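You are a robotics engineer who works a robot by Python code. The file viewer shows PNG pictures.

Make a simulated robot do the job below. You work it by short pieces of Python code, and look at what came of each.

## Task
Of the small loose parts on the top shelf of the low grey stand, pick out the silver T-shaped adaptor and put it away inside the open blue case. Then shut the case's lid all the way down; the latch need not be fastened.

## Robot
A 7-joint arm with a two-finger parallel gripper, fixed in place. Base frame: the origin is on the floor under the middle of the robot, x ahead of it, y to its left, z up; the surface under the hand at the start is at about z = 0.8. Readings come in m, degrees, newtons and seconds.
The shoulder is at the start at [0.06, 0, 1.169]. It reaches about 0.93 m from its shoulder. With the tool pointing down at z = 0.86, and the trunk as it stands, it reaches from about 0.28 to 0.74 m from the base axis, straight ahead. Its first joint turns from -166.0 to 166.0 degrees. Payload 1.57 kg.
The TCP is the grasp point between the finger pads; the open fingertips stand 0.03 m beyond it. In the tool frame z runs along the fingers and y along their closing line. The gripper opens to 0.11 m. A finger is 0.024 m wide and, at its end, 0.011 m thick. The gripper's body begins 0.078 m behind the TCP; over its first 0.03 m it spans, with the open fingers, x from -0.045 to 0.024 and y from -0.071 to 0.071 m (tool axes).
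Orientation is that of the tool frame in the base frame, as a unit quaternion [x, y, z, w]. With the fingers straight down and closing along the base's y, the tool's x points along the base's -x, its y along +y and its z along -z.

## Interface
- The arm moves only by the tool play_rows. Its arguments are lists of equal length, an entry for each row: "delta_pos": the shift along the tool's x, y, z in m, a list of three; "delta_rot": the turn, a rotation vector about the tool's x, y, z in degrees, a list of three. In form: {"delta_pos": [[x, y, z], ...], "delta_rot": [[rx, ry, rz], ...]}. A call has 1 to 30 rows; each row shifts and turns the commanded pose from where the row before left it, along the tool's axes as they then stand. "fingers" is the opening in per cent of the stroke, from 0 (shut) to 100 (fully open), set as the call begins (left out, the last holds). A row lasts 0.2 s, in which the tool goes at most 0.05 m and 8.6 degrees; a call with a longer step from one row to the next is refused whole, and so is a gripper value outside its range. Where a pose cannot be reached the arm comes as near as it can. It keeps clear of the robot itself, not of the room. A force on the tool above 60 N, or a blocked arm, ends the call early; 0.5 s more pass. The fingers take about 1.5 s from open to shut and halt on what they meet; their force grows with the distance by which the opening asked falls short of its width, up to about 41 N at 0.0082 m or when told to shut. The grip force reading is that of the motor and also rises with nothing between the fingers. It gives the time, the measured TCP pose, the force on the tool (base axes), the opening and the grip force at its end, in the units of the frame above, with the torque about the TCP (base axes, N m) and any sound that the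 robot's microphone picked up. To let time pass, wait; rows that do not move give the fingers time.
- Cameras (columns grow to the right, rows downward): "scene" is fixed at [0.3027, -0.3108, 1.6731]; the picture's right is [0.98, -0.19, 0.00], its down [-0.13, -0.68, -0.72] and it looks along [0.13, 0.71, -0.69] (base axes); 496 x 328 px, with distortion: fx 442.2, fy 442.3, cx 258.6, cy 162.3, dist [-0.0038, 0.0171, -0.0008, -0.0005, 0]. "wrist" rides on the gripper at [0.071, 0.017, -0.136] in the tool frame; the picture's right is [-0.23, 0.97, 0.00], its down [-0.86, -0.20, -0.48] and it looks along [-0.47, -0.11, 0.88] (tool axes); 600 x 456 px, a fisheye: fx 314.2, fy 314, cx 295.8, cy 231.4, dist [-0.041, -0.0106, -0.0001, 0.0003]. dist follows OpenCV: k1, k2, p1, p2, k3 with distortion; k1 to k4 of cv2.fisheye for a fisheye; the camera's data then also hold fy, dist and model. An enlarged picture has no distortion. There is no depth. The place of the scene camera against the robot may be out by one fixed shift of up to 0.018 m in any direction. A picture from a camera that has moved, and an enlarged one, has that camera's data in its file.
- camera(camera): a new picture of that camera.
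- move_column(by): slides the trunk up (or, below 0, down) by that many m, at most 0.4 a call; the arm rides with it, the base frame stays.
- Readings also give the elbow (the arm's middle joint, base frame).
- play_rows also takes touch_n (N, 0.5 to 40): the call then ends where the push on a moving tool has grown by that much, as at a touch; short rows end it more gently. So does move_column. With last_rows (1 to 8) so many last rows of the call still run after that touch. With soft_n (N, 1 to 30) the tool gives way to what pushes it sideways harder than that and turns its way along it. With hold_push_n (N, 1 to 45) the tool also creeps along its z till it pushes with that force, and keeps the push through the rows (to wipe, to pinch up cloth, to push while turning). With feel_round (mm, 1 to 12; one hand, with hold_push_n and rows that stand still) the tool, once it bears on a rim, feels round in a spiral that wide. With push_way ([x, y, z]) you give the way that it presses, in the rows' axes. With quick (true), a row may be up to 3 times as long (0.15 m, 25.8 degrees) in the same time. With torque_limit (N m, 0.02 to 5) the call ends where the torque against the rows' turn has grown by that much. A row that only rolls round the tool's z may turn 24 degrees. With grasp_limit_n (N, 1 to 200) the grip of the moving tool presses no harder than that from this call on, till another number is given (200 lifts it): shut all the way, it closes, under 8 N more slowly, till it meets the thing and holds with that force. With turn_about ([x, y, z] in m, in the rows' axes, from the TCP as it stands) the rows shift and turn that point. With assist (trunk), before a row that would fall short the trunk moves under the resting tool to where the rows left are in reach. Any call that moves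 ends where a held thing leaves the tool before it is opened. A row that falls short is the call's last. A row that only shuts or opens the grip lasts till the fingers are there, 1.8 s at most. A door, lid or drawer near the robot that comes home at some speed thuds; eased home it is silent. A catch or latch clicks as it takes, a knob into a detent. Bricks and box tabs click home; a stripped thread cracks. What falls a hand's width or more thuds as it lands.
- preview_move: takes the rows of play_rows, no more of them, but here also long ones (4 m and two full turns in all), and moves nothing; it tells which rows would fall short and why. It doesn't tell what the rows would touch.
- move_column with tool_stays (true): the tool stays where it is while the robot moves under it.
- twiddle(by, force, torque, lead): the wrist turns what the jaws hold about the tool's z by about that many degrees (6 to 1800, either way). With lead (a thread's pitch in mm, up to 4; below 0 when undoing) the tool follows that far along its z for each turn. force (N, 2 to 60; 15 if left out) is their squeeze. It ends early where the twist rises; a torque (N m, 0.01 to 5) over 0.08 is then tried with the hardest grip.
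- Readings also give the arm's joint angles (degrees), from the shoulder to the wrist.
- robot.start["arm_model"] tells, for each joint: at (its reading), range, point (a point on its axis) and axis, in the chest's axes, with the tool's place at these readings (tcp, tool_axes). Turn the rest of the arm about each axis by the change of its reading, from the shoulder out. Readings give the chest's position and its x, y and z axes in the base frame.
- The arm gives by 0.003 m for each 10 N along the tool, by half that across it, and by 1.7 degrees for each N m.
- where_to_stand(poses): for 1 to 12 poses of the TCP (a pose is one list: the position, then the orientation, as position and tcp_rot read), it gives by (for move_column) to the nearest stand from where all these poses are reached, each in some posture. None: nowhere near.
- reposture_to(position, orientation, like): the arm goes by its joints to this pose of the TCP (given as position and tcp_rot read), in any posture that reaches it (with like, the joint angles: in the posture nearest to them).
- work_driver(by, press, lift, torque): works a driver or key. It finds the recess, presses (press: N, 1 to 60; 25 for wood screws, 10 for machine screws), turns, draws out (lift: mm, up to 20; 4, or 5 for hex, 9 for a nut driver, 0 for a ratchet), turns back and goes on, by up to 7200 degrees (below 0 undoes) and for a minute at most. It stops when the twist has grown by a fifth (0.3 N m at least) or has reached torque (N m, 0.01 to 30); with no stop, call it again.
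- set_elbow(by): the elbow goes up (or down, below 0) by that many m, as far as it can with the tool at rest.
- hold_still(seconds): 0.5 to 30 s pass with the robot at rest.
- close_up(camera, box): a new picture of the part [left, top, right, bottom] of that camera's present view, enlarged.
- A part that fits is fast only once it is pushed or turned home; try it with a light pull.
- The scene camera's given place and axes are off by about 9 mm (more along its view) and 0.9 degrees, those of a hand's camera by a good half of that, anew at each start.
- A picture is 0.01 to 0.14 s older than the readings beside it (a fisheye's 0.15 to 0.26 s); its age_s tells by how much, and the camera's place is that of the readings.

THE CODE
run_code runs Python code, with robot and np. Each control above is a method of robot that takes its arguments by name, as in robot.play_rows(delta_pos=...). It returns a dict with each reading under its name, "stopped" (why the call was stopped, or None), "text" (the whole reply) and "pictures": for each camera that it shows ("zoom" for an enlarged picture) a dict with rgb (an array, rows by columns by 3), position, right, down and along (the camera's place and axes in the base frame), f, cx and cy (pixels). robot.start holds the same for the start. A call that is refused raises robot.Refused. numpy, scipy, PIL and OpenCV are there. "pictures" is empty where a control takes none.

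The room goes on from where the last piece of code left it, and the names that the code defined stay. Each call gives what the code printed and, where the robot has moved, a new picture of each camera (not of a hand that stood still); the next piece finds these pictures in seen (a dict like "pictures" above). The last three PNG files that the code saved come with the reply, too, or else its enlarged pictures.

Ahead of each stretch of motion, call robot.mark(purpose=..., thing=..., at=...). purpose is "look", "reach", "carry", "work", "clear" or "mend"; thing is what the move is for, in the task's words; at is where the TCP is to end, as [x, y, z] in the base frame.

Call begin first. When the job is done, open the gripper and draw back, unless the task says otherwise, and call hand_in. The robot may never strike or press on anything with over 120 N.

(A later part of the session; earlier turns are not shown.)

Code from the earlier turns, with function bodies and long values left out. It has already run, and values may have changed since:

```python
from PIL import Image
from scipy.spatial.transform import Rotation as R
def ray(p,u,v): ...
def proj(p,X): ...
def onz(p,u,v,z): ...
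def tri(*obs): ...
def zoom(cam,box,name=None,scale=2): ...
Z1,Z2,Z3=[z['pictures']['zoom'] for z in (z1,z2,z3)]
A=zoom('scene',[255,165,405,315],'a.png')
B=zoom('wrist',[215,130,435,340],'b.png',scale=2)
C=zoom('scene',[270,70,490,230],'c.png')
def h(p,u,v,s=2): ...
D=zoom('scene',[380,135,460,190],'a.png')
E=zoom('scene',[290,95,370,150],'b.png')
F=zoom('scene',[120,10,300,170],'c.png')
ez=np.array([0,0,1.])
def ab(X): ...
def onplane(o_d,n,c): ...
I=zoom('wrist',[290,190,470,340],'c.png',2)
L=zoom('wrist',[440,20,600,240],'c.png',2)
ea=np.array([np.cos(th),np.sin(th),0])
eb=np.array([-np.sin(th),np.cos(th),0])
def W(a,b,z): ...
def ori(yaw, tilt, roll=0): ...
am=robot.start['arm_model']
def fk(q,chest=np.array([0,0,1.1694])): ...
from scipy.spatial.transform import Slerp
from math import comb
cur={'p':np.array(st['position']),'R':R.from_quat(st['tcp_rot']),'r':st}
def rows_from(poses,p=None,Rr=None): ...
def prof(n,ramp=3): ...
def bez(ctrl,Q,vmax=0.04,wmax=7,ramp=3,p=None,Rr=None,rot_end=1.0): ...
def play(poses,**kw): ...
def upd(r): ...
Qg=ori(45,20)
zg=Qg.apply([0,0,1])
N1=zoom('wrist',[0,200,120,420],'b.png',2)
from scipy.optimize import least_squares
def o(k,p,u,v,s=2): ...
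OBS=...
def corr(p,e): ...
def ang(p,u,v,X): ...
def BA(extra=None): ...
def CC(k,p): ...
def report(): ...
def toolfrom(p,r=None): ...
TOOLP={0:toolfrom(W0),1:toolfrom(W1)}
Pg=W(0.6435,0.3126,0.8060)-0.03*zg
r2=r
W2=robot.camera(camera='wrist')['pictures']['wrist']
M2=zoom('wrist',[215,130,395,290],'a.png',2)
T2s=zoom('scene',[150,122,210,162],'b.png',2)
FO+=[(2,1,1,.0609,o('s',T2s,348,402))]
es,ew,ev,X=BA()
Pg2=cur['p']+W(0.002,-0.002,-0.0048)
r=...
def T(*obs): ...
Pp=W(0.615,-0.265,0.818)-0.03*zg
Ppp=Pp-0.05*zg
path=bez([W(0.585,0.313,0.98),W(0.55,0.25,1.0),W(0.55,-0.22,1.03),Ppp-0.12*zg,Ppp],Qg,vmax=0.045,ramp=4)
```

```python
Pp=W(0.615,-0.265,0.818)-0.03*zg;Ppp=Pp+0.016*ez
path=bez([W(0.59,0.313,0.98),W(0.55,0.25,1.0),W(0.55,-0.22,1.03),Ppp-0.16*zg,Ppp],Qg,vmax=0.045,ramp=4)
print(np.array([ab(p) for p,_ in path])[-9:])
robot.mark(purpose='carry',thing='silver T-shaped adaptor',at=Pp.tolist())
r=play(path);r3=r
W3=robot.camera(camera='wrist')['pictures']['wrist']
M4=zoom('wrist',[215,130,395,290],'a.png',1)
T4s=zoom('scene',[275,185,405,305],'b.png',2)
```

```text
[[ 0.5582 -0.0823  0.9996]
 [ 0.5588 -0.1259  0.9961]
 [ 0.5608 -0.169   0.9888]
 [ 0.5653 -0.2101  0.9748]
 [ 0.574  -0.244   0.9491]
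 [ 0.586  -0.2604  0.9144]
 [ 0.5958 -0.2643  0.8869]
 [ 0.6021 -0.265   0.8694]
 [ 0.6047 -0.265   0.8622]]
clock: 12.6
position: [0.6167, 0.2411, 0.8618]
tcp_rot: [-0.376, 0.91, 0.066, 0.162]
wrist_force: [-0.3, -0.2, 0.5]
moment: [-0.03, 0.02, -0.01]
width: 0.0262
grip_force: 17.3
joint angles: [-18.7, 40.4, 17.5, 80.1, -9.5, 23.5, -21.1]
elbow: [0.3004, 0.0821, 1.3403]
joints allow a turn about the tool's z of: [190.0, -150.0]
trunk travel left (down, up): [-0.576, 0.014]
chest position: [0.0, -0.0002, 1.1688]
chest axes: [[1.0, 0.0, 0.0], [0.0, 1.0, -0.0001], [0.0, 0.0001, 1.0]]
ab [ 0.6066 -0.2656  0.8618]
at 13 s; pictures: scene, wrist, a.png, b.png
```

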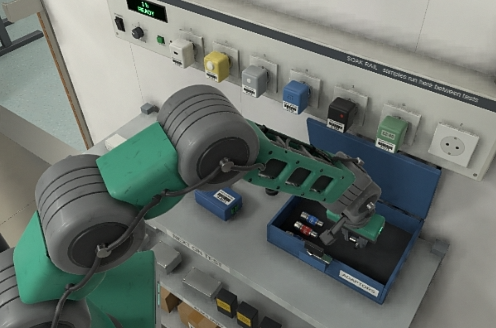

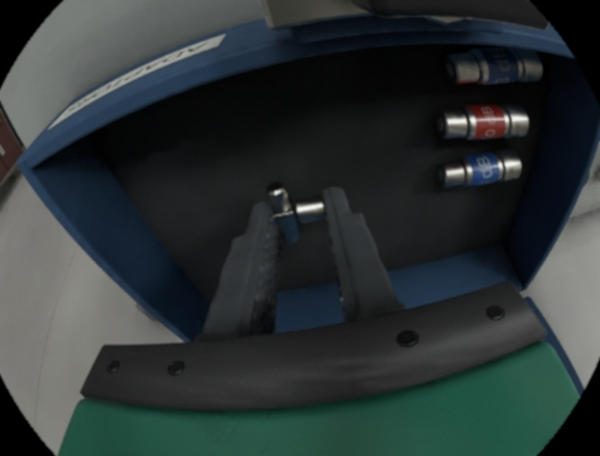

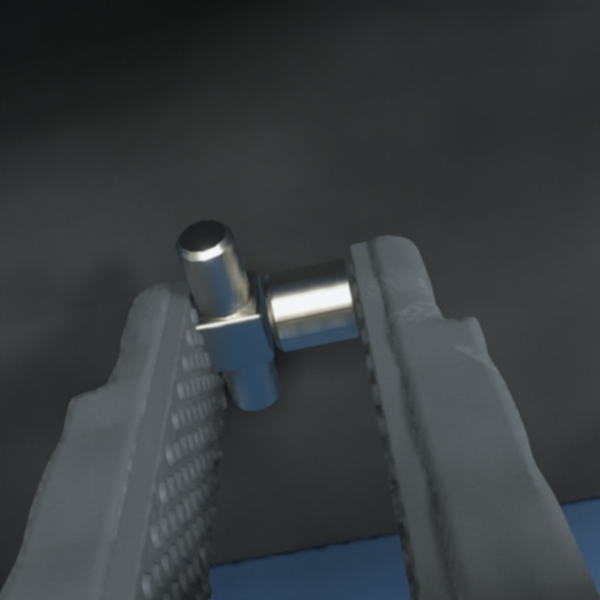

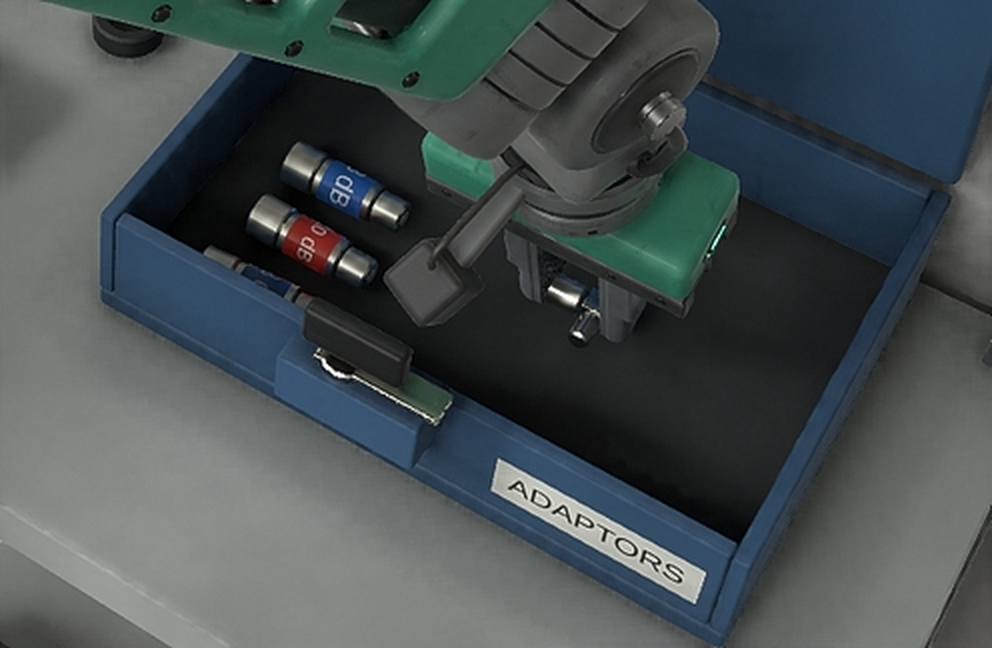

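```python
V1=zoom('wrist',[0,90,140,230]);V2=zoom('wrist',[420,20,600,200]);V3=zoom('wrist',[470,220,590,340])
robot.mark(purpose='carry',thing='silver T-shaped adaptor',at=(cur['p']-0.018*ez).tolist())
cur['R']=Qg
dz=np.cumsum([.005,.005,.003,.002,.002,.002,.002,.002,.002])
r=play([(cur['p']-d*ez,Qg) for d in dz],touch_n=3)
M5=zoom('wrist',[215,130,395,290],'a.png',1)
```

```text
clock: 14.7
position: [0.6171, 0.2398, 0.8446]
tcp_rot: [-0.376, 0.91, 0.066, 0.162]
wrist_force: [0.3, -0.1, 1.7]
moment: [-0.02, -0.04, 0.0]
width: 0.0262
grip_force: 18.5
joint angles: [-18.6, 42.5, 18.0, 78.8, -9.4, 22.1, -21.4]
elbow: [0.3047, 0.0841, 1.3291]
joints allow a turn about the tool's z of: [190.0, -150.0]
trunk travel left (down, up): [-0.576, 0.014]
chest position: [0.0, -0.0002, 1.1688]
chest axes: [[1.0, 0.0, 0.0], [0.0, 1.0, 0.0], [0.0, 0.0, 1.0]]
stopped in row 8: the force on the tool changed by as much as was asked; the commanded pose now lies on the row's line, as far along as the tool got
ab [ 0.6059 -0.2668  0.8446]
at 15 s; pictures: scene, wrist, a.png
```

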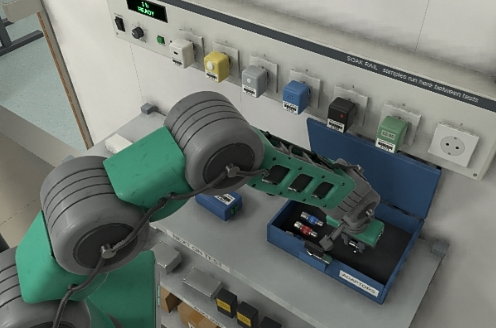

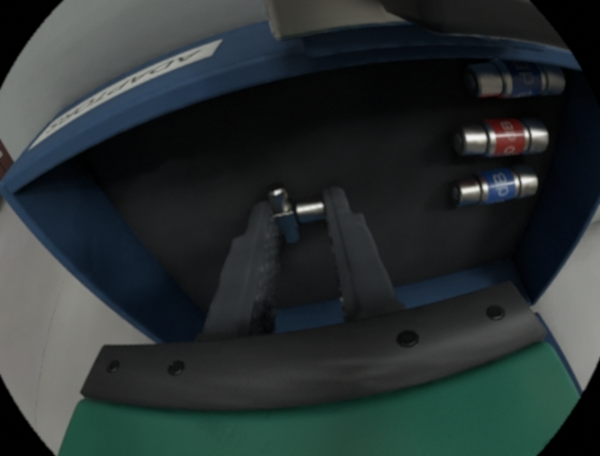

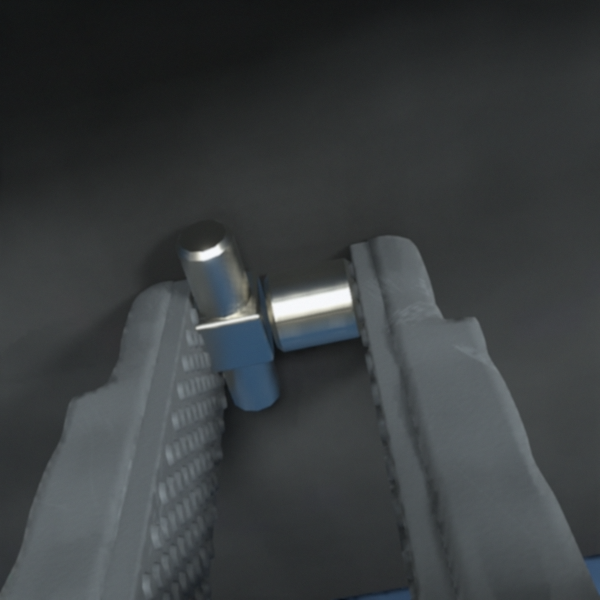

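```python
for p,n in ((V1,'a.png'),(V2,'b.png'),(V3,'c.png')): Image.fromarray(p['rgb']).save(n)
for n,uv,a in [('green BL',(476,305),.62),('green BR',(556,336),.62),('green TR',(580,248),.625),('sock7 BL',(692,332),.68),('sock7 BR',(845,392),.68),('sock7 TR',(897,270),.68)]:
    print(n,ab(onplane(ray(*h(CC('s',C),*uv)),ea,a)))
print('socket5 BL',T(o('s',F,929,399),o(0,I,590,778)))
print('socket3 BR',T(o('s',F,766,336),o(0,L,455,1160)),'socket3 TR',T(o('s',F,768,222),o(0,L,580,1096)))
print('socket1 TR',T(o('s',F,463,110),o(0,L,990,740)),'socket2 TL',T(o('s',F,508,128),o(0,L,868,840)))
```

```text
green BL [ 0.62   -0.2559  1.1206]
green BR [ 0.62   -0.2954  1.1213]
green TR [ 0.625 -0.294  1.17 ]
sock7 BL [ 0.68   -0.3431  1.103 ]
sock7 BR [ 0.68   -0.415   1.1027]
sock7 TR [ 0.68   -0.4142  1.1762]
socket5 BL (array([ 0.6464, -0.1157,  1.1368]), [0.0048, 0.0048])
socket3 BR (array([0.7406, 0.0348, 1.0738]), [0.0169, 0.0169]) socket3 TR (array([0.8193, 0.1037, 1.062 ]), [0.0105, 0.0105])
socket1 TR (array([0.6697, 0.209 , 1.1841]), [0.0007, 0.0007]) socket2 TL (array([0.6749, 0.1812, 1.1786]), [0.0011, 0.0011])
at 15 s; pictures: a.png, b.png, c.png
```

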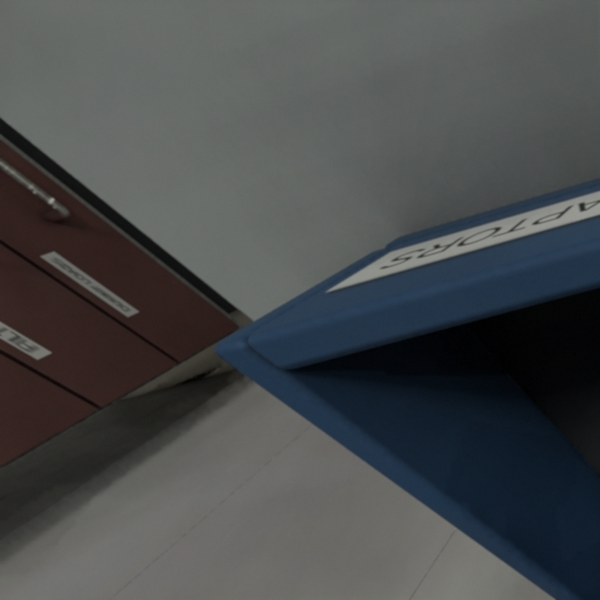

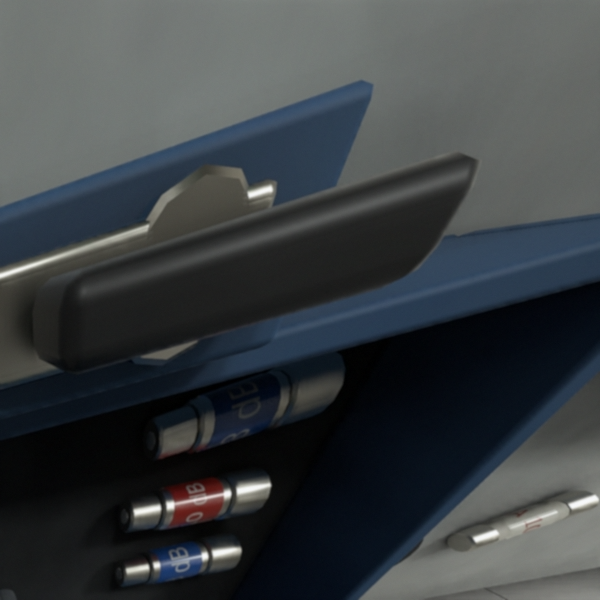

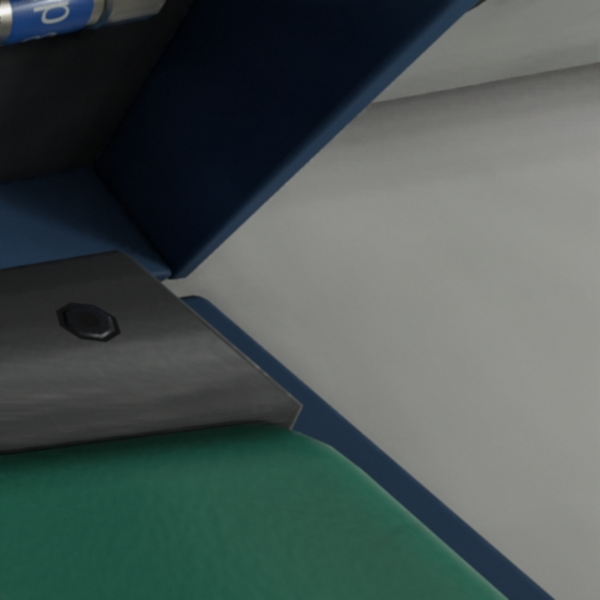

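```python
TOOLP[3]=toolfrom(W3)
OBS['BL'].append(o(3,V3,186,276,1))
OBS['FR']=[o('s',T4s,750,570),o(3,V1,216,348,1),o(0,B,82,757)]
OBS['lab']=[o('s',T4s,706,571),o(3,V1,326,292,1),o(0,B,100,712)]
OBS['FRin']=[o('s',T4s,738,544),o(3,V1,290,370,1)]
OBS['boss']=[o('s',T4s,276,359),o(3,V2,368,82,1)]
es,ew,ev,X=BA()
bl=ab(X['BL'])[1];br=ab(X['BR'])[1]
for n,ob,b in [('TL in',o('s',E,218,298),bl),('TL out',o('s',E,240,262),bl),('TR in',o('s',D,728,478),br),('TR out',o('s',D,750,425),br),('bot L',o('s',C,227,399),bl),('bot R',o('s',C,680,603),br),
    ('w bot',o(3,V3,200,297,1),bl),('w edge',o(3,V3,553,599,1),bl),('w1 bot',o(1,N1,524,314),bl),('w1 edge',o(1,N1,0,787),bl)]:
    print(n,ab(onplane(ray(CC(ob[0],ob[1]),*ob[2:]),eb,b)))
# lid top edge as the meeting line of two planes
def pl(k,p,a,b):
    o1,d1=ray(*h(CC(k,p),*a));_,d2=ray(*h(CC(k,p),*b));n=np.cross(d1,d2);n/=np.linalg.norm(n);return n,n@o1
n1,c1=pl('s',C,(208,191),(744,406))
for uv in [(445,793),(600,630)]: print('top outer',ab(onplane(ray(*h(CC(0,I),*uv)),n1,c1)))
```

```text
cost 32.5030559414935 287 max 4.185578874432244
scene [-0.0062  0.0009 -0.0175] [-0.03 -0.72 -0.02] wrist [-0.0027 -0.0052  0.0075] [ 0.26 -0.12 -0.46] [-0.0002  0.0009 -0.0001]
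k1 [0.5241 0.2588 0.8296]
k2 [0.5203 0.2087 0.829 ]
k3 [0.5483 0.2065 0.829 ]
k4 [0.552  0.2565 0.8292]
b1 [0.5255 0.092  0.8438]
b2 [0.5211 0.0417 0.845 ]
b3 [0.5492 0.04   0.8439]
b4 [0.5534 0.0901 0.8436]
c1 [0.6346 0.3095 0.8111]
c2 [0.6453 0.3097 0.8111]
c3 [0.6452 0.2987 0.8114]
c4 [0.6345 0.2988 0.8112]
near [0.6201 0.3039 0.8055]
ring [0.6573 0.0005 0.8097]
BL [ 0.7309 -0.0811  0.8628]
BR [ 0.7321 -0.3783  0.8637]
FL [ 0.5094 -0.0817  0.8667]
p1 [ 0.6217 -0.0474  1.1169]
p2 [ 0.6201 -0.0829  1.1197]
p3 [ 0.6206 -0.1519  1.1195]
p4 [ 0.62   -0.1882  1.1201]
p5 [ 0.6205 -0.1522  1.1398]
y1 [0.621  0.1281 1.1195]
FR [ 0.5137 -0.3788  0.8611]
lab [ 0.5126 -0.3638  0.8459]
FRin [ 0.5209 -0.3706  0.8612]
boss [ 0.4855 -0.1846  0.8731]
TL in [ 0.6667 -0.0811  1.072 ]
TL out [ 0.6744 -0.0811  1.0756]
TR in [ 0.6731 -0.3783  1.0638]
TR out [ 0.6749 -0.3783  1.0747]
bot L [ 0.7302 -0.0811  0.87  ]
bot R [ 0.7412 -0.3783  0.8598]
w bot [ 0.7318 -0.0811  0.871 ]
w edge [ 0.7005 -0.0811  0.9603]
w1 bot [ 0.7387 -0.0811  0.8746]
w1 edge [ 0.6878 -0.0811  1.0316]
top outer [ 0.6766 -0.1742  1.0747]
top outer [ 0.6746 -0.1163  1.0764]
at 15 s; pictures: none, as the robot has not moved
```

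```python
n2,c2=pl('s',C,(575,323),(897,451))
for uv in [(475,805),(620,655)]: print('rail bottom',ab(onplane(ray(*h(CC(0,I),*uv)),n2,c2)))
for uv in [(0,962),(255,962)]: print('rail bottom N1',ab(onplane(ray(*h(CC(1,N1),*uv)),n2,c2)))
n3,c3=pl('s',F,(623,425),(630,575))
for uv in [(545,922),(850,964)]: print('wall seam',ab(onplane(ray(*h(CC(0,Z3),*uv)),n3,c3)))
print('table front',[ab(onz(*h(CC('s',A),*uv),0.8)) for uv in [(60,445),(380,640)]],'right',[ab(onz(*h(CC('s',A),*uv),0.8)) for uv in [(975,405),(862,640)]])
print('rail right end',ab(onplane(ray(*h(CC('s',C),900,452)),ea,0.685)))
a_=zoom('scene',[380,130,496,290],'a.png',2)
```

```text
rail bottom [ 0.681  -0.17    1.0802]
rail bottom [ 0.6791 -0.117   1.0818]
rail bottom N1 [ 0.6994 -0.0484  1.0642]
rail bottom N1 [0.6997 0.0411 1.0639]
wall seam [0.7484 0.1641 0.793 ]
wall seam [0.749  0.165  0.9847]
table front [array([ 0.4008, -0.0516,  0.8   ]), array([ 0.4021, -0.249 ,  0.8   ])] right [array([ 0.7013, -0.445 ,  0.8   ]), array([ 0.5361, -0.4438,  0.8   ])]
rail right end [ 0.685  -0.4465  1.0771]
at 15 s; pictures: a.png
```

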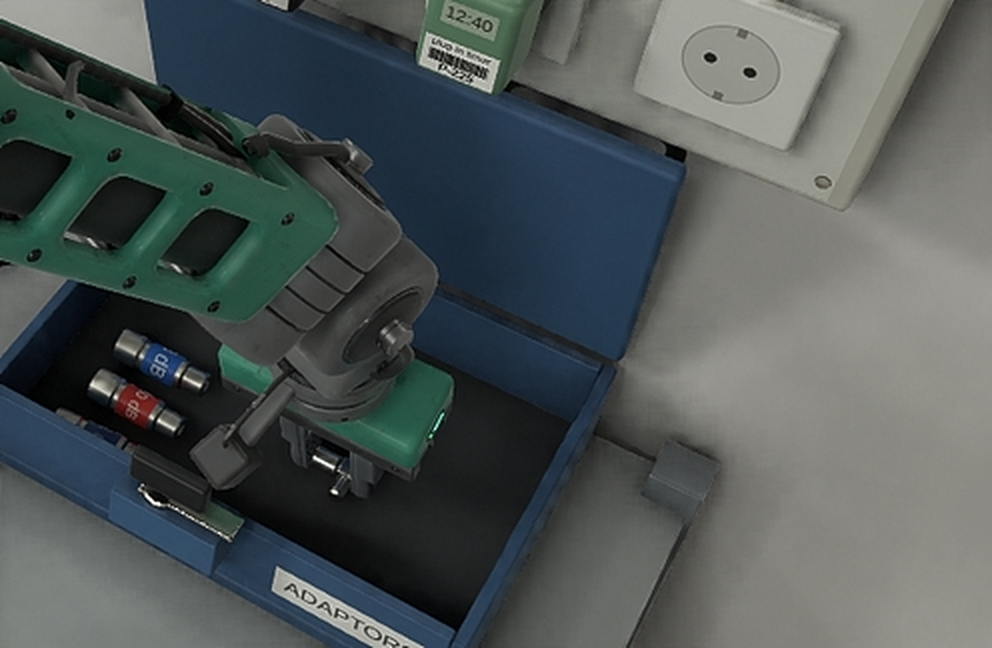

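```python
def boxpts(lo,hi,st=0.006):
    g=[np.linspace(l,u,max(2,int((u-l)/st)+1)) for l,u in zip(lo,hi)]
    P=np.stack(np.meshgrid(*g),-1).reshape(-1,3);m=((np.abs(P-lo)<1e-9)|(np.abs(P-hi)<1e-9)).any(1);return P[m]
def hand(w):
    d={}
    for s,n in((1,'f+'),(-1,'f-')):
        p=np.r_[boxpts([-.012,w/2,.005],[.012,w/2+.011,.03],.002),boxpts([-.013,w/2,-.078],[.013,w/2+.018,.005],.003)];p[:,1]*=s;d[n]=p
    d['body']=boxpts([-.045,-.073,-.135],[.026,.073,-.078]);d['wrist']=np.r_[boxpts([-.036,-.036,-.2],[.036,.036,-.135]),boxpts([-.05,-.05,-.29],[.05,.05,-.2])]
    d['cam']=boxpts([.05,-.005,-.175],[.1,.04,-.125]);return d
ENV={'rail':([.68,-.45,1.066],[.75,.7,1.3]),'plugs':([.62,-.30,1.115],[.68,.3,1.18]),'wall':([.748,-1,0],[.9,1,2]),'table':([.4,-.445,.7],[.735,.55,.8]),
     'case':([.512,-.38,.8],[.732,-.08,.862]),'latch':([.483,-.26,.8],[.512,-.18,.9]),'bluebox':([.485,.025,.8],[.565,.15,.846]),'ring':([.64,-.015,.8],[.675,.1,.815])}
Mab=np.stack([ea,eb,ez])
def sdf(P,lo,hi):
    q=np.maximum(np.array(lo)-P,P-np.array(hi));return (np.linalg.norm(np.maximum(q,0),axis=1)+np.minimum(q.max(1),0)).min()
Hh=np.array([0.735,-0.081,0.867])
def lidax(phi):
    f=np.radians(phi);return np.array([-np.cos(f),0,np.sin(f)]),np.array([np.sin(f),0,np.cos(f)])
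def clear(p,Q,w,phi,lim=0.03,skip=()):
    out={};s,n=lidax(phi)
    for k,P in hand(w).items():
        Pw=(Q.apply(P)+p)@Mab.T
        for e,(lo,hi) in ENV.items():
            if e in skip: continue
            d=sdf(Pw,lo,hi)
            if d<lim: out[k+'/'+e]=round(d*1000)
        Pl=(Pw-Hh)@np.stack([s,[0,1,0],n]).T;d=sdf(Pl,[0,-.3,-.005],[.22,0,.005])
        if d<lim: out[k+'/lid']=round(d*1000)
    return out
def zdir(head,el):
    h_,e=np.radians([head,el]);return np.array([np.cos(e)*np.cos(h_),np.cos(e)*np.sin(h_),-np.sin(e)])
def fork(phi,head,el,s_,d,w,gap=0):
    s,n=lidax(phi);z=zdir(head,el);y=np.cross(s,z);y/=np.linalg.norm(y)
    if y@n<0:y=-y
    x=np.cross(y,z);E_=Hh+s_*s+.005*n
    return Mab.T@(E_-(w/2-gap)*y+(d-.03)*z),R.from_matrix(Mab.T@np.stack([x,y,z],1)),np.degrees(np.arctan2(y[1],y@n))
lo_,hi_=np.array(am['range']).T
def ik(p,Q,q0):
    def f(q):
        _,t,Rm=fk(q);return np.r_[(t-p)*1000,(R.from_matrix(Rm)*Q.inv()).as_rotvec(degrees=True)*5,(q-q0)*0.02]
    s=least_squares(f,np.clip(q0,lo_+.1,hi_-.1),bounds=(lo_,hi_));return s.x,np.abs(s.fun[:6]).max()
q=np.array(cur['r']['joint angles'])
for head,el in [(-40,15),(-45,10),(-45,20),(-50,15),(-50,25),(-55,10)]:
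    p,Q,psi=fork(73,head,el,.165,.02,.05,.004)
    qq,e=ik(p,Q,q);print(head,el,round(psi),ab(p),clear(p,Q,.05,73,.05),qq.round(),round(e,1))
```

```text
-40 15 46 [ 0.6701 -0.0898  1.0245] {'f+/rail': 13, 'f+/plugs': 49, 'f+/wall': 31, 'f+/lid': 4, 'f-/rail': 42, 'f-/lid': 6, 'body/rail': 16, 'body/plugs': -2, 'wrist/plugs': 28} [-66.  30.  34.  81.  61. -13.  60.] 0.0
-45 10 41 [ 0.6695 -0.0879  1.0234] {'f+/rail': 15, 'f+/wall': 31, 'f+/lid': 4, 'f-/rail': 42, 'f-/lid': 9, 'body/rail': 13, 'body/plugs': 9, 'wrist/plugs': 33} [-69.  38.  34.  74.  69. -11.  64.] 0.0
-45 20 39 [ 0.6693 -0.0875  1.0249] {'f+/rail': 7, 'f+/plugs': 42, 'f+/wall': 31, 'f+/lid': 4, 'f-/rail': 44, 'f-/lid': 11, 'body/rail': 5, 'body/plugs': -14, 'wrist/plugs': 12} [-67.  32.  29.  80.  60.  -4.  60.] 0.0
-50 15 35 [ 0.6689 -0.0856  1.0238] {'f+/rail': 10, 'f+/plugs': 49, 'f+/wall': 32, 'f+/lid': 4, 'f-/rail': 46, 'f-/lid': 14, 'body/rail': 3, 'body/plugs': -3, 'wrist/plugs': 16} [-69.  40.  29.  73.  69.  -2.  63.] 0.0
-50 25 32 [ 0.6687 -0.0852  1.0253] {'f+/rail': 1, 'f+/plugs': 35, 'f+/wall': 32, 'f+/lid': 4, 'f-/rail': 47, 'f-/lid': 17, 'body/rail': -5, 'body/plugs': -25, 'wrist/plugs': -1} [-67.  35.  25.  77.  60.   5.  60.] 0.0
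-55 10 31 [ 0.6687 -0.0838  1.0227] {'f+/rail': 13, 'f+/wall': 32, 'f+/lid': 4, 'f-/rail': 46, 'f-/lid': 17, 'body/rail': -2, 'body/plugs': 8, 'wrist/plugs': 25} [-71.  49.  27.  65.  77.  -0.  64.] 0.0
at 15 s; pictures: none, as the robot has not moved
```

```python
for head,el,s_ in [(-40,0,.16),(-40,5,.15),(-42,8,.145),(-38,5,.15),(-45,5,.145),(-42,10,.14)]:
    p,Q,psi=fork(73,head,el,s_,.02,.055,.004)
    qq,e=ik(p,Q,q);print(head,el,s_,round(psi),ab(p),clear(p,Q,.055,73,.06),qq.round(),round(e,1))
print()
for phi,head,el,s_,w in [(55,-46,12,.15,.045),(40,-50,20,.15,.04),(20,-55,35,.15,.04),(0,-60,50,.15,.04),(0,-50,45,.15,.045),(0,-60,45,.15,.05)]:
    p,Q,psi=fork(phi,head,el,s_,.02,w,0)
    qq,e=ik(p,Q,qq);print(phi,head,el,s_,round(psi),ab(p),clear(p,Q,w,phi,.06),qq.round(),round(e,1))
```

```text
-40 0 0.16 49 [ 0.6705 -0.0922  1.0169] {'f+/rail': 28, 'f+/wall': 29, 'f+/lid': 4, 'f-/rail': 43, 'f-/lid': 7, 'body/rail': 27, 'body/plugs': 40} [-68.  41.  43.  67.  76. -23.  68.] 0.0
-40 5 0.15 48 [ 0.6732 -0.092   1.0082] {'f+/rail': 34, 'f+/wall': 26, 'f+/lid': 4, 'f-/rail': 54, 'f-/lid': 8, 'body/rail': 22, 'body/plugs': 37} [-68.  39.  40.  71.  71. -21.  66.] 0.0
-42 8 0.145 45 [ 0.6741 -0.091   1.0037] {'f+/rail': 35, 'f+/wall': 25, 'f+/lid': 4, 'f-/lid': 10, 'body/rail': 15, 'body/plugs': 34, 'body/lid': 60, 'wrist/plugs': 55} [-68.  40.  37.  71.  69. -16.  65.] 0.0
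-38 5 0.15 50 [ 0.6736 -0.0928  1.0083] {'f+/rail': 34, 'f+/wall': 27, 'f+/lid': 4, 'f-/rail': 53, 'f-/lid': 6, 'body/rail': 24, 'body/plugs': 38} [-67.  37.  42.  72.  69. -23.  66.] 0.0
-45 5 0.145 43 [ 0.6738 -0.0899  1.0029] {'f+/rail': 37, 'f+/wall': 25, 'f+/lid': 4, 'f-/lid': 12, 'body/rail': 14, 'body/plugs': 41} [-69.  45.  36.  67.  74. -15.  67.] 0.0
-42 10 0.14 45 [ 0.6755 -0.0909  0.9992] {'f+/rail': 38, 'f+/wall': 24, 'f+/lid': 4, 'f-/lid': 10, 'body/rail': 12, 'body/plugs': 34, 'body/lid': 57, 'wrist/plugs': 54} [-68.  39.  36.  72.  67. -15.  65.] 0.0

55 -46 12 0.15 32 [ 0.6306 -0.0858  0.9839] {'f+/rail': 56, 'f+/lid': 0, 'f-/lid': 16, 'body/rail': 58, 'body/plugs': 40, 'body/lid': 46} [-71.  36.  41.  75.  71.  -9.  88.] 0.0
40 -50 20 0.15 10 [ 0.6046 -0.0773  0.9556] {'f+/lid': 0, 'f-/case': 53, 'f-/lid': 25, 'body/lid': 39} [-73.  32.  44.  75.  67.  -0. 112.] 0.0
20 -55 35 0.15 -29 [ 0.5851 -0.0645  0.9124] {'f+/case': 49, 'f+/lid': -5, 'f-/case': 8, 'f-/lid': 31, 'body/bluebox': 51, 'body/lid': 44} [-71.  28.  47.  73.  56.  12. 150.] 0.0
0 -60 50 0.15 -54 [ 0.5818 -0.0593  0.8679] {'f+/table': 54, 'f+/case': -8, 'f+/lid': -5, 'f-/table': 24, 'f-/case': 18, 'f-/bluebox': 43, 'f-/ring': 52, 'f-/lid': 34, 'body/bluebox': 27} [-66.  27.  50.  66.  43.  23. 172.] 0.0
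0 -50 45 0.15 -53 [ 0.5805 -0.0577  0.8654] {'f+/table': 54, 'f+/case': -8, 'f+/lid': -5, 'f-/table': 19, 'f-/case': 21, 'f-/bluebox': 37, 'f-/ring': 48, 'f-/lid': 39, 'body/table': 60, 'body/bluebox': 14, 'body/lid': 59} [-67.  15.  73.  55.  44.  15. 172.] 0.0
0 -60 45 0.15 -49 [ 0.5815 -0.056   0.8627] {'f+/table': 55, 'f+/case': -7, 'f+/lid': -5, 'f-/table': 15, 'f-/case': 22, 'f-/bluebox': 29, 'f-/ring': 47, 'f-/lid': 43, 'body/table': 58, 'body/bluebox': 12} [-69.  24.  67.  49.  50.  23. 168.] 0.0
at 15 s; pictures: none, as the robot has not moved
```

```python
Ph,Qh,psi=fork(73,-40,3,.155,.02,.055,.004)
zh=Qh.apply([0,0,1]);Phpre=Ph-0.045*zh
cur['R']=Qg
def bez2(ctrl,Q,r0=0.0,r1=1.0,vmax=0.04,wmax=7.5,ramp=3):
    p=cur['p'];Rr=cur['R']
    c=np.array([p]+list(ctrl));k=len(c)-1;t=np.linspace(0,1,400)[:,None]
    pts=sum(comb(k,i)*t**i*(1-t)**(k-i)*c[i] for i in range(k+1))
    s=np.r_[0,np.cumsum(np.linalg.norm(np.diff(pts,axis=0),axis=1))]
    sl=Slerp([0,1],R.concatenate([Rr,Q]));an=np.degrees((Rr.inv()*Q).magnitude())
    for n in range(1,90):
        f=prof(n,ramp);g=np.clip((f-r0)/(r1-r0),0,1);g=0.6*g+0.4*g*g*(3-2*g)
        if np.diff(np.r_[0,f]).max()*s[-1]<=vmax and np.diff(np.r_[0,g]).max()*an<=wmax:break
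    return [(np.array([np.interp(x*s[-1],s,pts[:,j]) for j in range(3)]),sl(min(1,y))) for x,y in zip(f,g)]
path=bez2([W(0.575,-0.267,0.99),Phpre-0.06*zh+W(0,-0.08,0.02),Phpre],Qh,r0=0.12,r1=1.0,wmax=8)
qq=np.array(cur['r']['joint angles'])
for p,Q in path:
    qq,e=ik(p,Q,qq);print(ab(p),clear(p,Q,.055,73,.045),qq.round(),round(e,1))
print(robot.preview_move(**rows_from(path+[(Ph,Qh)]))['text'])
```

```text
[ 0.6049 -0.2667  0.8496] {'f+/table': 17, 'f+/case': -31, 'f-/table': 17, 'f-/case': -31, 'body/latch': 44, 'cam/latch': 36} [-19.  42.  18.  79. -10.  23. -21.] 0.0
[ 0.6024 -0.266   0.8617] {'f+/table': 29, 'f+/case': -31, 'f-/table': 29, 'f-/case': -31} [-18.  40.  18.  80. -10.  23. -21.] 0.0
[ 0.5988 -0.2632  0.8808] {'f+/case': -13, 'f-/case': -13} [-19.  37.  17.  82. -10.  25. -21.] 0.0
[ 0.5954 -0.2576  0.9016] {'f+/case': 7, 'f-/case': 8} [-19.  32.  19.  88.  -9.  20. -19.] 0.0
[ 0.5928 -0.2491  0.9216] {'f+/case': 27, 'f-/case': 28} [-20.  26.  20.  93.  -8.  13. -16.] 0.0
[ 0.591  -0.2379  0.9403] {} [-22.  21.  21.  99.  -7.   6. -13.] 0.0
[ 0.5902 -0.2244  0.9574] {} [-25.  16.  23. 104.  -4.  -2.  -8.] 0.0
[ 0.5903 -0.2088  0.9726] {} [-29.  12.  25. 108.   1. -11.  -1.] 0.0
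[ 0.5916 -0.1916  0.986 ] {} [-35.  10.  26. 111.   9. -19.   9.] 0.0
[ 0.5939 -0.173   0.9973] {} [-42.   9.  29. 112.  20. -26.  21.] 0.0
[ 0.5974 -0.1536  1.0066] {'f+/lid': 41} [-50.  11.  32. 110.  34. -29.  36.] 0.0
[ 0.6022 -0.1335  1.0137] {'f+/lid': 32, 'body/plugs': 42} [-58.  14.  36. 105.  48. -29.  50.] 0.0
[ 0.6085 -0.1132  1.0185] {'f+/lid': 23, 'body/plugs': 38} [-64.  20.  39.  99.  60. -27.  61.] 0.0
[ 0.6168 -0.0931  1.0205] {'f+/rail': 37, 'f+/lid': 14, 'body/plugs': 34} [-69.  26.  40.  92.  68. -23.  69.] 0.0
[ 0.6265 -0.076   1.0193] {'f+/rail': 32, 'f+/lid': 12, 'body/plugs': 33} [-72.  32.  39.  85.  74. -20.  72.] 0.0
[ 0.634  -0.0666  1.0166] {'f+/rail': 32, 'f+/lid': 15, 'f-/lid': 42, 'body/plugs': 36} [-73.  37.  38.  80.  77. -19.  73.] 0.0
[ 0.6374 -0.0632  1.015 ] {'f+/rail': 32, 'f+/lid': 17, 'f-/lid': 39, 'body/plugs': 38} [-73.  39.  38.  78.  78. -18.  73.] 0.0
every row is in reach
at 15 s; pictures: scene, wrist
```

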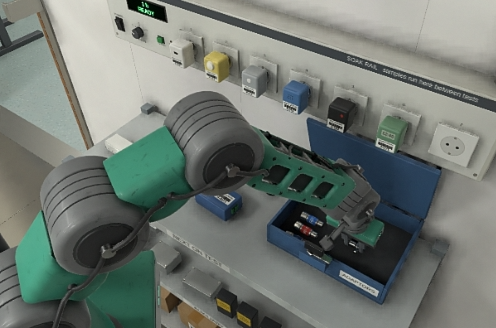

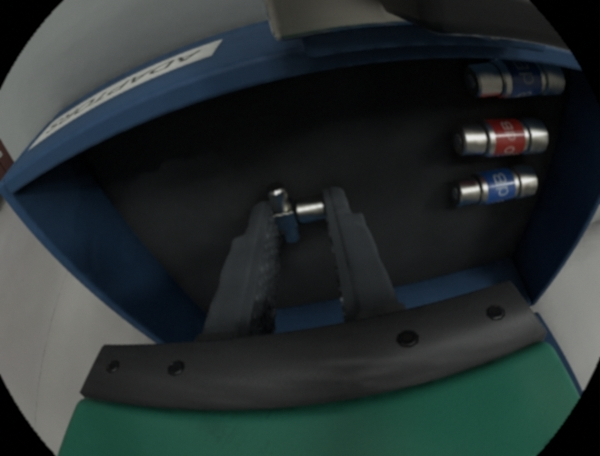

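```python
robot.mark(purpose='clear',thing='silver T-shaped adaptor',at=cur['p'].tolist())
r=robot.play_rows(delta_pos=[[0,0,0]],delta_rot=[[0,0,0]],fingers=50);upd(r);cur['R']=Qg
M6=zoom('wrist',[215,130,395,290],'a.png',1)
Phpre=Ph-0.05*zh
path=bez2([W(0.57,-0.267,0.99),Phpre-0.075*zh+W(0,-0.065,0.01),Phpre],Qh,r0=0.12,r1=1.0,wmax=8)
print([clear(p,Q,.055,73,.025,skip=('case','table')) for p,Q in path])
if r['width']>0.05:
    robot.mark(purpose='reach',thing="case's lid",at=Ph.tolist())
    r=play(path);r4=r
    W4=robot.camera(camera='wrist')['pictures']['wrist']
    M7=zoom('wrist',[190,110,450,330],'b.png',2)
    T5s=zoom('scene',[240,90,460,300],'c.png',2)
```

```text
clock: 15.7
position: [0.617, 0.2398, 0.8445]
tcp_rot: [-0.376, 0.91, 0.066, 0.162]
wrist_force: [0.4, -1.0, 0.6]
mean force: [-0.02, -0.17, 0.38]
moment: [0.0, 0.05, 0.01]
width: 0.055
grip_force: 0.1
joint angles: [-18.6, 42.6, 18.0, 78.8, -9.4, 22.2, -21.4]
elbow: [0.3047, 0.0841, 1.3291]
joints allow a turn about the tool's z of: [190.0, -150.0]
trunk travel left (down, up): [-0.576, 0.014]
chest position: [0.0, -0.0002, 1.1688]
chest axes: [[1.0, 0.0, 0.0], [0.0, 1.0, -0.0001], [0.0, 0.0001, 1.0]]
ab [ 0.6058 -0.2667  0.8445]
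[{}, {}, {}, {}, {}, {}, {}, {}, {}, {}, {}, {}, {}, {}, {'f+/lid': 23}, {'f+/lid': 21}, {'f+/lid': 21}]
clock: 19.5
position: [0.4886, 0.4062, 1.0148]
tcp_rot: [0.043, 0.724, 0.095, 0.682]
wrist_force: [0.2, 0.2, 0.4]
moment: [-0.01, 0.04, -0.01]
width: 0.055
grip_force: 0.1
joint angles: [-74.3, 38.2, 38.8, 77.8, 78.2, -17.0, 73.7]
elbow: [0.1282, 0.2499, 1.2895]
joints allow a turn about the tool's z of: [100.0, -250.0]
trunk travel left (down, up): [-0.576, 0.014]
chest position: [0.0, -0.0001, 1.1688]
chest axes: [[1.0, 0.0, 0.0], [0.0, 1.0, -0.0002], [0.0, 0.0002, 1.0]]
ab [ 0.6327 -0.0583  1.0148]
at 20 s; pictures: scene, wrist, a.png, b.png, c.png
```

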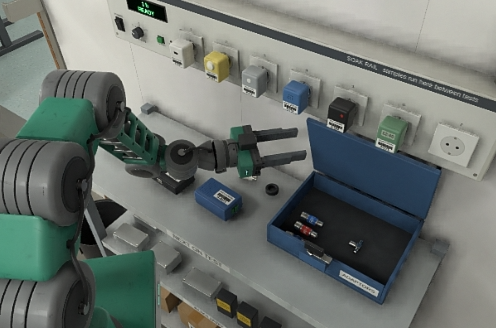

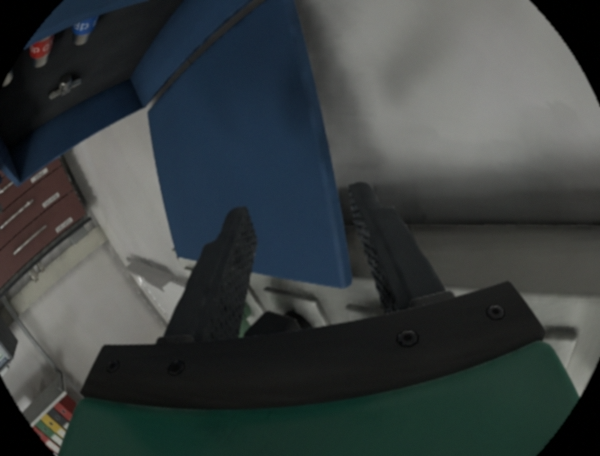

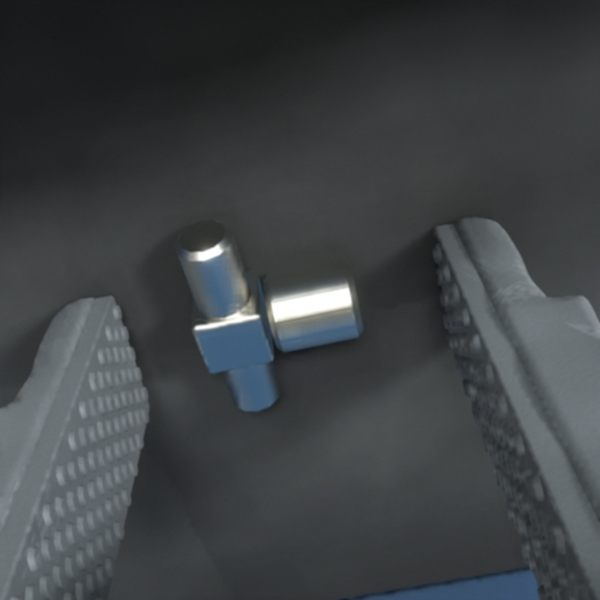

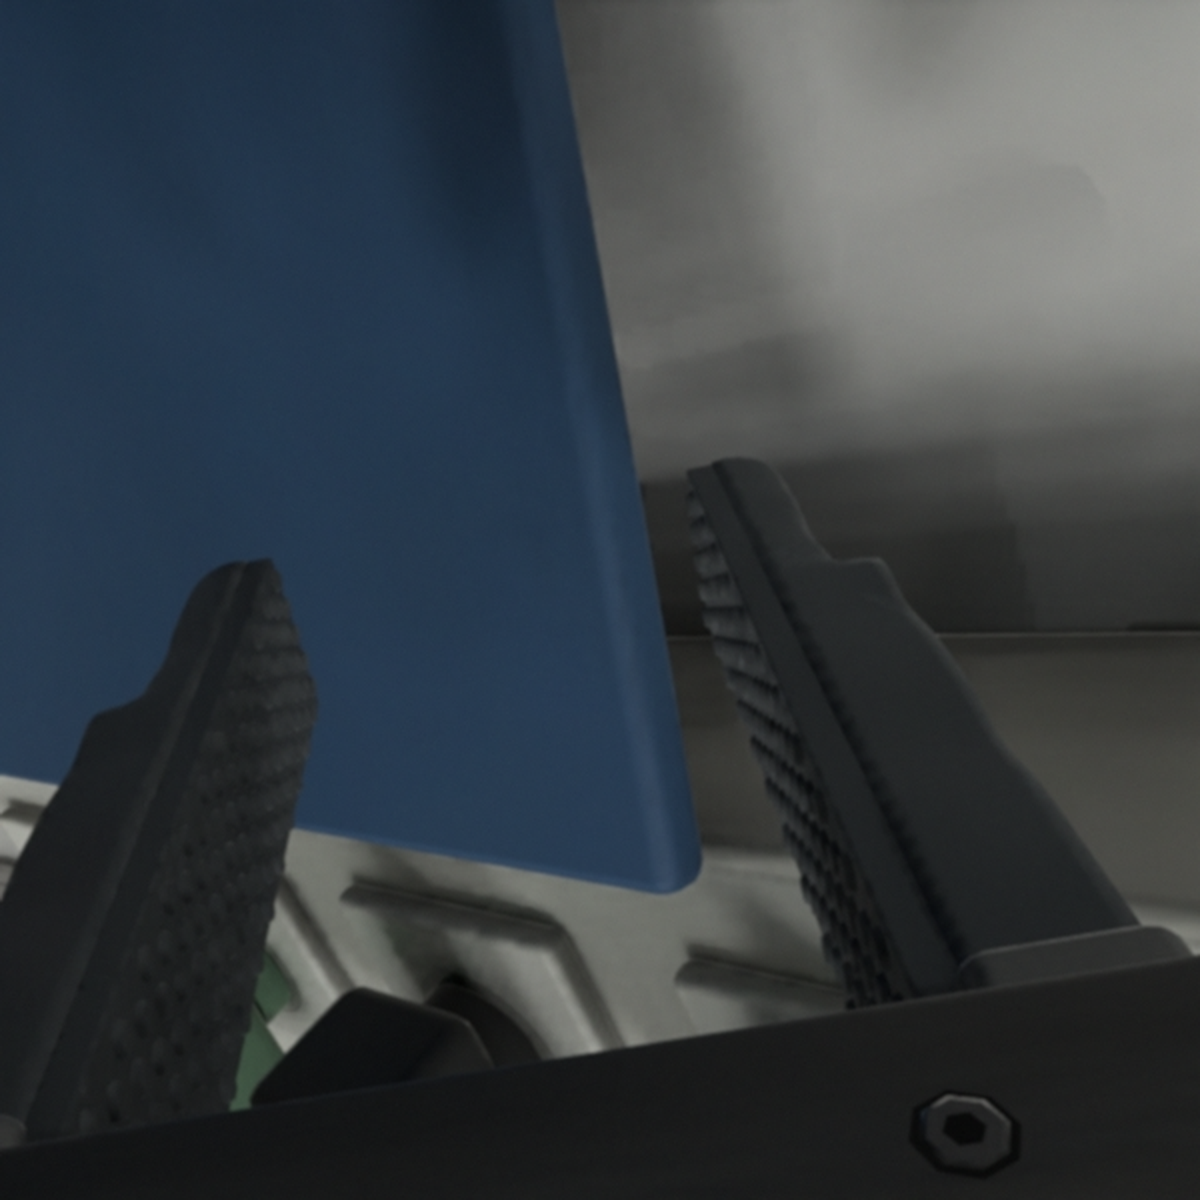

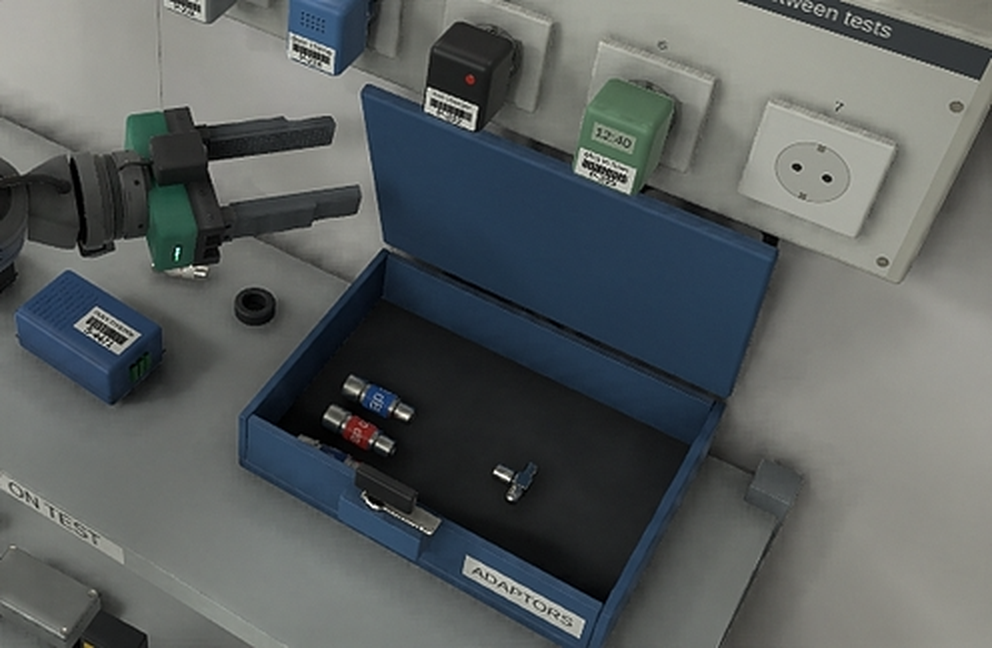

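```python
TOOLP4=toolfrom(W4);print(ab(TOOLP4[0]),ab(fk(r4['joint angles'],np.array(r4['chest position']))[1]),ab(Phpre))
c=CC(4,M7)
for uv in [(556,0),(640,485),(702,860),(655,885),(575,400)]: print(uv,ab(onplane(ray(*h(c,*uv)),eb,-0.081)))
s,n=lidax(73)
for s_ in (.10,.155,.22): print(s_,(Hh+s_*s+.005*n).round(4),(Hh+s_*s-.005*n).round(4),proj(c,[Mab.T@(Hh+s_*s+k*n) for k in(.005,-.005)])*2)
print('TL',T(o('s',E,222,290),o(4,M7,665,888)))
def fork2(phi,head,el,s_,o_,w,gap=0,roll=0):
    # the +y finger overlaps the lid's left edge by o_, and stands gap off its outer face
    s,n=lidax(phi);z=zdir(head,el);y=np.cross(s,z);y/=np.linalg.norm(y)
    if y@n<0:y=-y
    Rm=np.stack([np.cross(y,z),y,z],1)@R.from_euler('z',roll,degrees=True).as_matrix()
    tipc=Hh+s_*s+.005*n+np.array([0,-o_,0]);p=tipc-Rm@[0,w/2,.03]
    P=hand(w)['f+']@Rm.T+p-Hh;m=P[:,1]<=0
    p=p+n*(.005+gap-(P[m]@n).min())
    return Mab.T@p,R.from_matrix(Mab.T@Rm)
def slack(p,Q,w,phi):
    s,n=lidax(phi);P=(Q.apply(hand(w)['f-'])+p)@Mab.T-Hh;m=P[:,1]<=0
    return round(-P[:,1].min()*1000),(round((-.005-(P[m]@n).max())*1000) if m.any() else None)
qq=np.array(r4['joint angles'])
for a in [(73,-40,3,.155,.014,.055,.004),(73,-40,3,.155,.017,.05,0),(65,-43,5,.155,.02,.04,0),(55,-46,9,.155,.022,.04,0),(45,-48,13,.155,.024,.04,0),(35,-50,18,.155,.026,.04,0),(25,-52,24,.155,.028,.04,0),(15,-55,32,.155,.028,.04,0),(8,-58,41,.155,.02,.04,0,-5),(0,-60,50,.155,.018,.04,0,-15)]:
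    p,Q=fork2(*a);qq,e=ik(p,Q,qq);print(a[:3],ab(p),'under',slack(p,Q,a[5],a[0]),clear(p,Q,a[5],a[0],.04),qq.round(),round(e,1))
```

```text
[ 0.6332 -0.0587  1.0152] [ 0.6328 -0.0588  1.0148] [ 0.6336 -0.06    1.0152]
(556, 0) [ 0.7175 -0.081   0.9491]
(640, 485) [ 0.6951 -0.081   1.0178]
(702, 860) [ 0.6746 -0.081   1.0778]
(655, 885) [ 0.6629 -0.081   1.0731]
(575, 400) [ 0.6888 -0.081   0.9999]
0.1 [ 0.7105 -0.081   0.9641] [ 0.701  -0.081   0.9612] [[566.96688802 115.84396143]
 [521.36468965 116.84209694]]
0.155 [ 0.6945 -0.081   1.0167] [ 0.6849 -0.081   1.0138] [[635.01326879 480.49519085]
 [594.40203602 493.75057696]]
0.22 [ 0.6755 -0.081   1.0788] [ 0.6659 -0.081   1.0759] [[706.04360737 861.13704125]
 [670.32406108 885.54541187]]
TL (array([ 0.6653, -0.0822,  1.0758]), [0.0004, 0.0004])
(73, -40, 3) [ 0.6727 -0.0962  1.0186] under (65, 5) {'f+/rail': 24, 'f+/wall': 27, 'f+/lid': 3, 'f-/lid': 5, 'body/rail': 23, 'body/plugs': 31} [-67.  41.  36.  74.  73. -22.  68.] 0.0
(73, -40, 3) [ 0.6736 -0.0974  1.0189] under (65, 2) {'f+/rail': 25, 'f+/wall': 27, 'f+/lid': 0, 'f-/lid': 2, 'body/rail': 22, 'body/plugs': 31} [-67.  41.  36.  74.  73. -22.  68.] 0.0
(65, -43, 5) [ 0.6553 -0.0941  1.0137] under (58, -2) {'f+/rail': 28, 'f+/lid': 0, 'f-/lid': -2, 'body/rail': 36, 'body/plugs': 27} [-69.  39.  37.  75.  74. -17.  76.] 0.0
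(55, -46, 9) [ 0.6279 -0.0928  1.0004] under (55, 5) {'f+/lid': 0, 'f-/lid': 5, 'body/plugs': 30} [-71.  36.  40.  77.  73. -11.  88.] 0.0
(45, -48, 13) [ 0.6033 -0.091   0.9809] under (50, 14) {'f+/lid': 0, 'f-/lid': 14} [-73.  33.  43.  79.  72.  -7. 104.] 0.0
(35, -50, 18) [ 0.5831 -0.0878  0.9558] under (41, 25) {'f+/lid': 0, 'f-/lid': 25} [-74.  30.  45.  80.  69.  -2. 122.] 0.0
(25, -52, 24) [ 0.5721 -0.0838  0.9327] under (29, 24) {'f+/lid': 0, 'f-/case': 29, 'f-/lid': 24} [-73.  28.  47.  79.  64.   2. 140.] 0.0
(15, -55, 32) [ 0.5684 -0.0784  0.9144] under (15, 17) {'f+/lid': 0, 'f-/case': 9, 'f-/lid': 15} [-72.  26.  48.  77.  58.   9. 157.] 0.0
(8, -58, 41) [ 0.567  -0.0689  0.9015] under (-1, None) {'f+/case': 33, 'f+/lid': 0, 'f-/case': 2, 'f-/lid': 16} [-70.  25.  46.  76.  51.  16. 161.] 0.0
(0, -60, 50) [ 0.5655 -0.0676  0.8835] under (-7, None) {'f+/case': 10, 'f+/lid': 0, 'f-/table': 40, 'f-/case': 6, 'f-/lid': 14} [-65.  24.  45.  76.  43.  21. 158.] 0.0
at 20 s; pictures: none, as the robot has not moved
```

```python
cur['p']=W(0.633,-0.0587,1.015);cur['R']=Qh
a0=(73,-43,3,.155,.015,.055,.004)
p0,Q0=fork2(*a0);print(clear(p0,Q0,.055,73,.04))
ins=bez([p0-0.025*Q0.apply([0,0,1]),p0],Q0,vmax=0.015,ramp=2)
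print([clear(p,Q,.055,73,.012) for p,Q in ins])
robot.mark(purpose='reach',thing="case's lid",at=p0.tolist())
r=play(ins)
if np.linalg.norm(r['wrist_force'])<3 and not r['stopped']:
    cur['p'],cur['R']=p0,Q0
    phis=[72,70,67,64,61,58,55]
    sw=[fork2(f,np.interp(f,[55,73],[-46,-43]),np.interp(f,[55,73],[9,3]),.155,np.interp(f,[55,73],[.02,.015]),.055) for f in phis]
    print([clear(p,Q,.055,f,.03) for (p,Q),f in zip(sw,phis)])
    robot.mark(purpose='work',thing="case's lid",at=sw[-1][0].tolist())
    r=play(sw,touch_n=10)
W5=robot.camera(camera='wrist')['pictures']['wrist']
M8=zoom('wrist',[190,110,450,330],'a.png',1)
T6s=zoom('scene',[240,90,460,300],'b.png',2)
```

```text
{'f+/rail': 24, 'f+/wall': 27, 'f+/lid': 3, 'f-/lid': 8, 'body/rail': 19, 'body/plugs': 31}
[{}, {'f+/lid': 11}, {'f+/lid': 3}, {'f+/lid': 3}, {'f+/lid': 3, 'f-/lid': 10}, {'f+/lid': 3, 'f-/lid': 8}]
clock: 21.1
position: [0.5421, 0.408, 1.0157]
tcp_rot: [0.064, 0.721, 0.083, 0.685]
wrist_force: [0.8, 0.2, -0.6]
moment: [-0.02, 0.02, 0.0]
width: 0.055
grip_force: 0.0
joint angles: [-68.3, 43.2, 35.1, 70.9, 75.0, -18.6, 68.2]
elbow: [0.1605, 0.2473, 1.2803]
joints allow a turn about the tool's z of: [110.0, -240.0]
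trunk travel left (down, up): [-0.576, 0.014]
chest position: [0.0001, -0.0001, 1.1688]
chest axes: [[1.0, 0.0, -0.0001], [0.0, 1.0, -0.0002], [0.0001, 0.0002, 1.0]]
ab [ 0.6718 -0.0948  1.0157]
[{'f+/rail': 26, 'f+/lid': 0, 'f-/lid': 12, 'body/rail': 25}, {'f+/rail': 26, 'f+/lid': 0, 'f-/lid': 12, 'body/rail': 30}, {'f+/rail': 28, 'f+/lid': 0, 'f-/lid': 13, 'body/plugs': 29}, {'f+/lid': 0, 'f-/lid': 14, 'body/plugs': 29}, {'f+/lid': 0, 'f-/lid': 15}, {'f+/lid': 0, 'f-/lid': 17}, {'f+/lid': 0, 'f-/lid': 19}]
clock: 23.8
position: [0.5073, 0.3722, 0.9943]
tcp_rot: [0.196, 0.733, 0.154, 0.632]
wrist_force: [0.2, 1.6, 0.8]
moment: [0.01, -0.01, 0.03]
width: 0.0553
grip_force: 0.7
joint angles: [-71.2, 35.5, 40.8, 77.4, 74.1, -11.5, 89.5]
elbow: [0.1411, 0.2377, 1.2992]
joints allow a turn about the tool's z of: [90.0, -260.0]
trunk travel left (down, up): [-0.576, 0.014]
chest position: [0.0, 0.0001, 1.1688]
chest axes: [[1.0, -0.0001, 0.0], [0.0001, 1.0, -0.0003], [0.0, 0.0003, 1.0]]
ab [ 0.6219 -0.0955  0.9943]
at 24 s; pictures: scene, wrist, a.png, b.png
```

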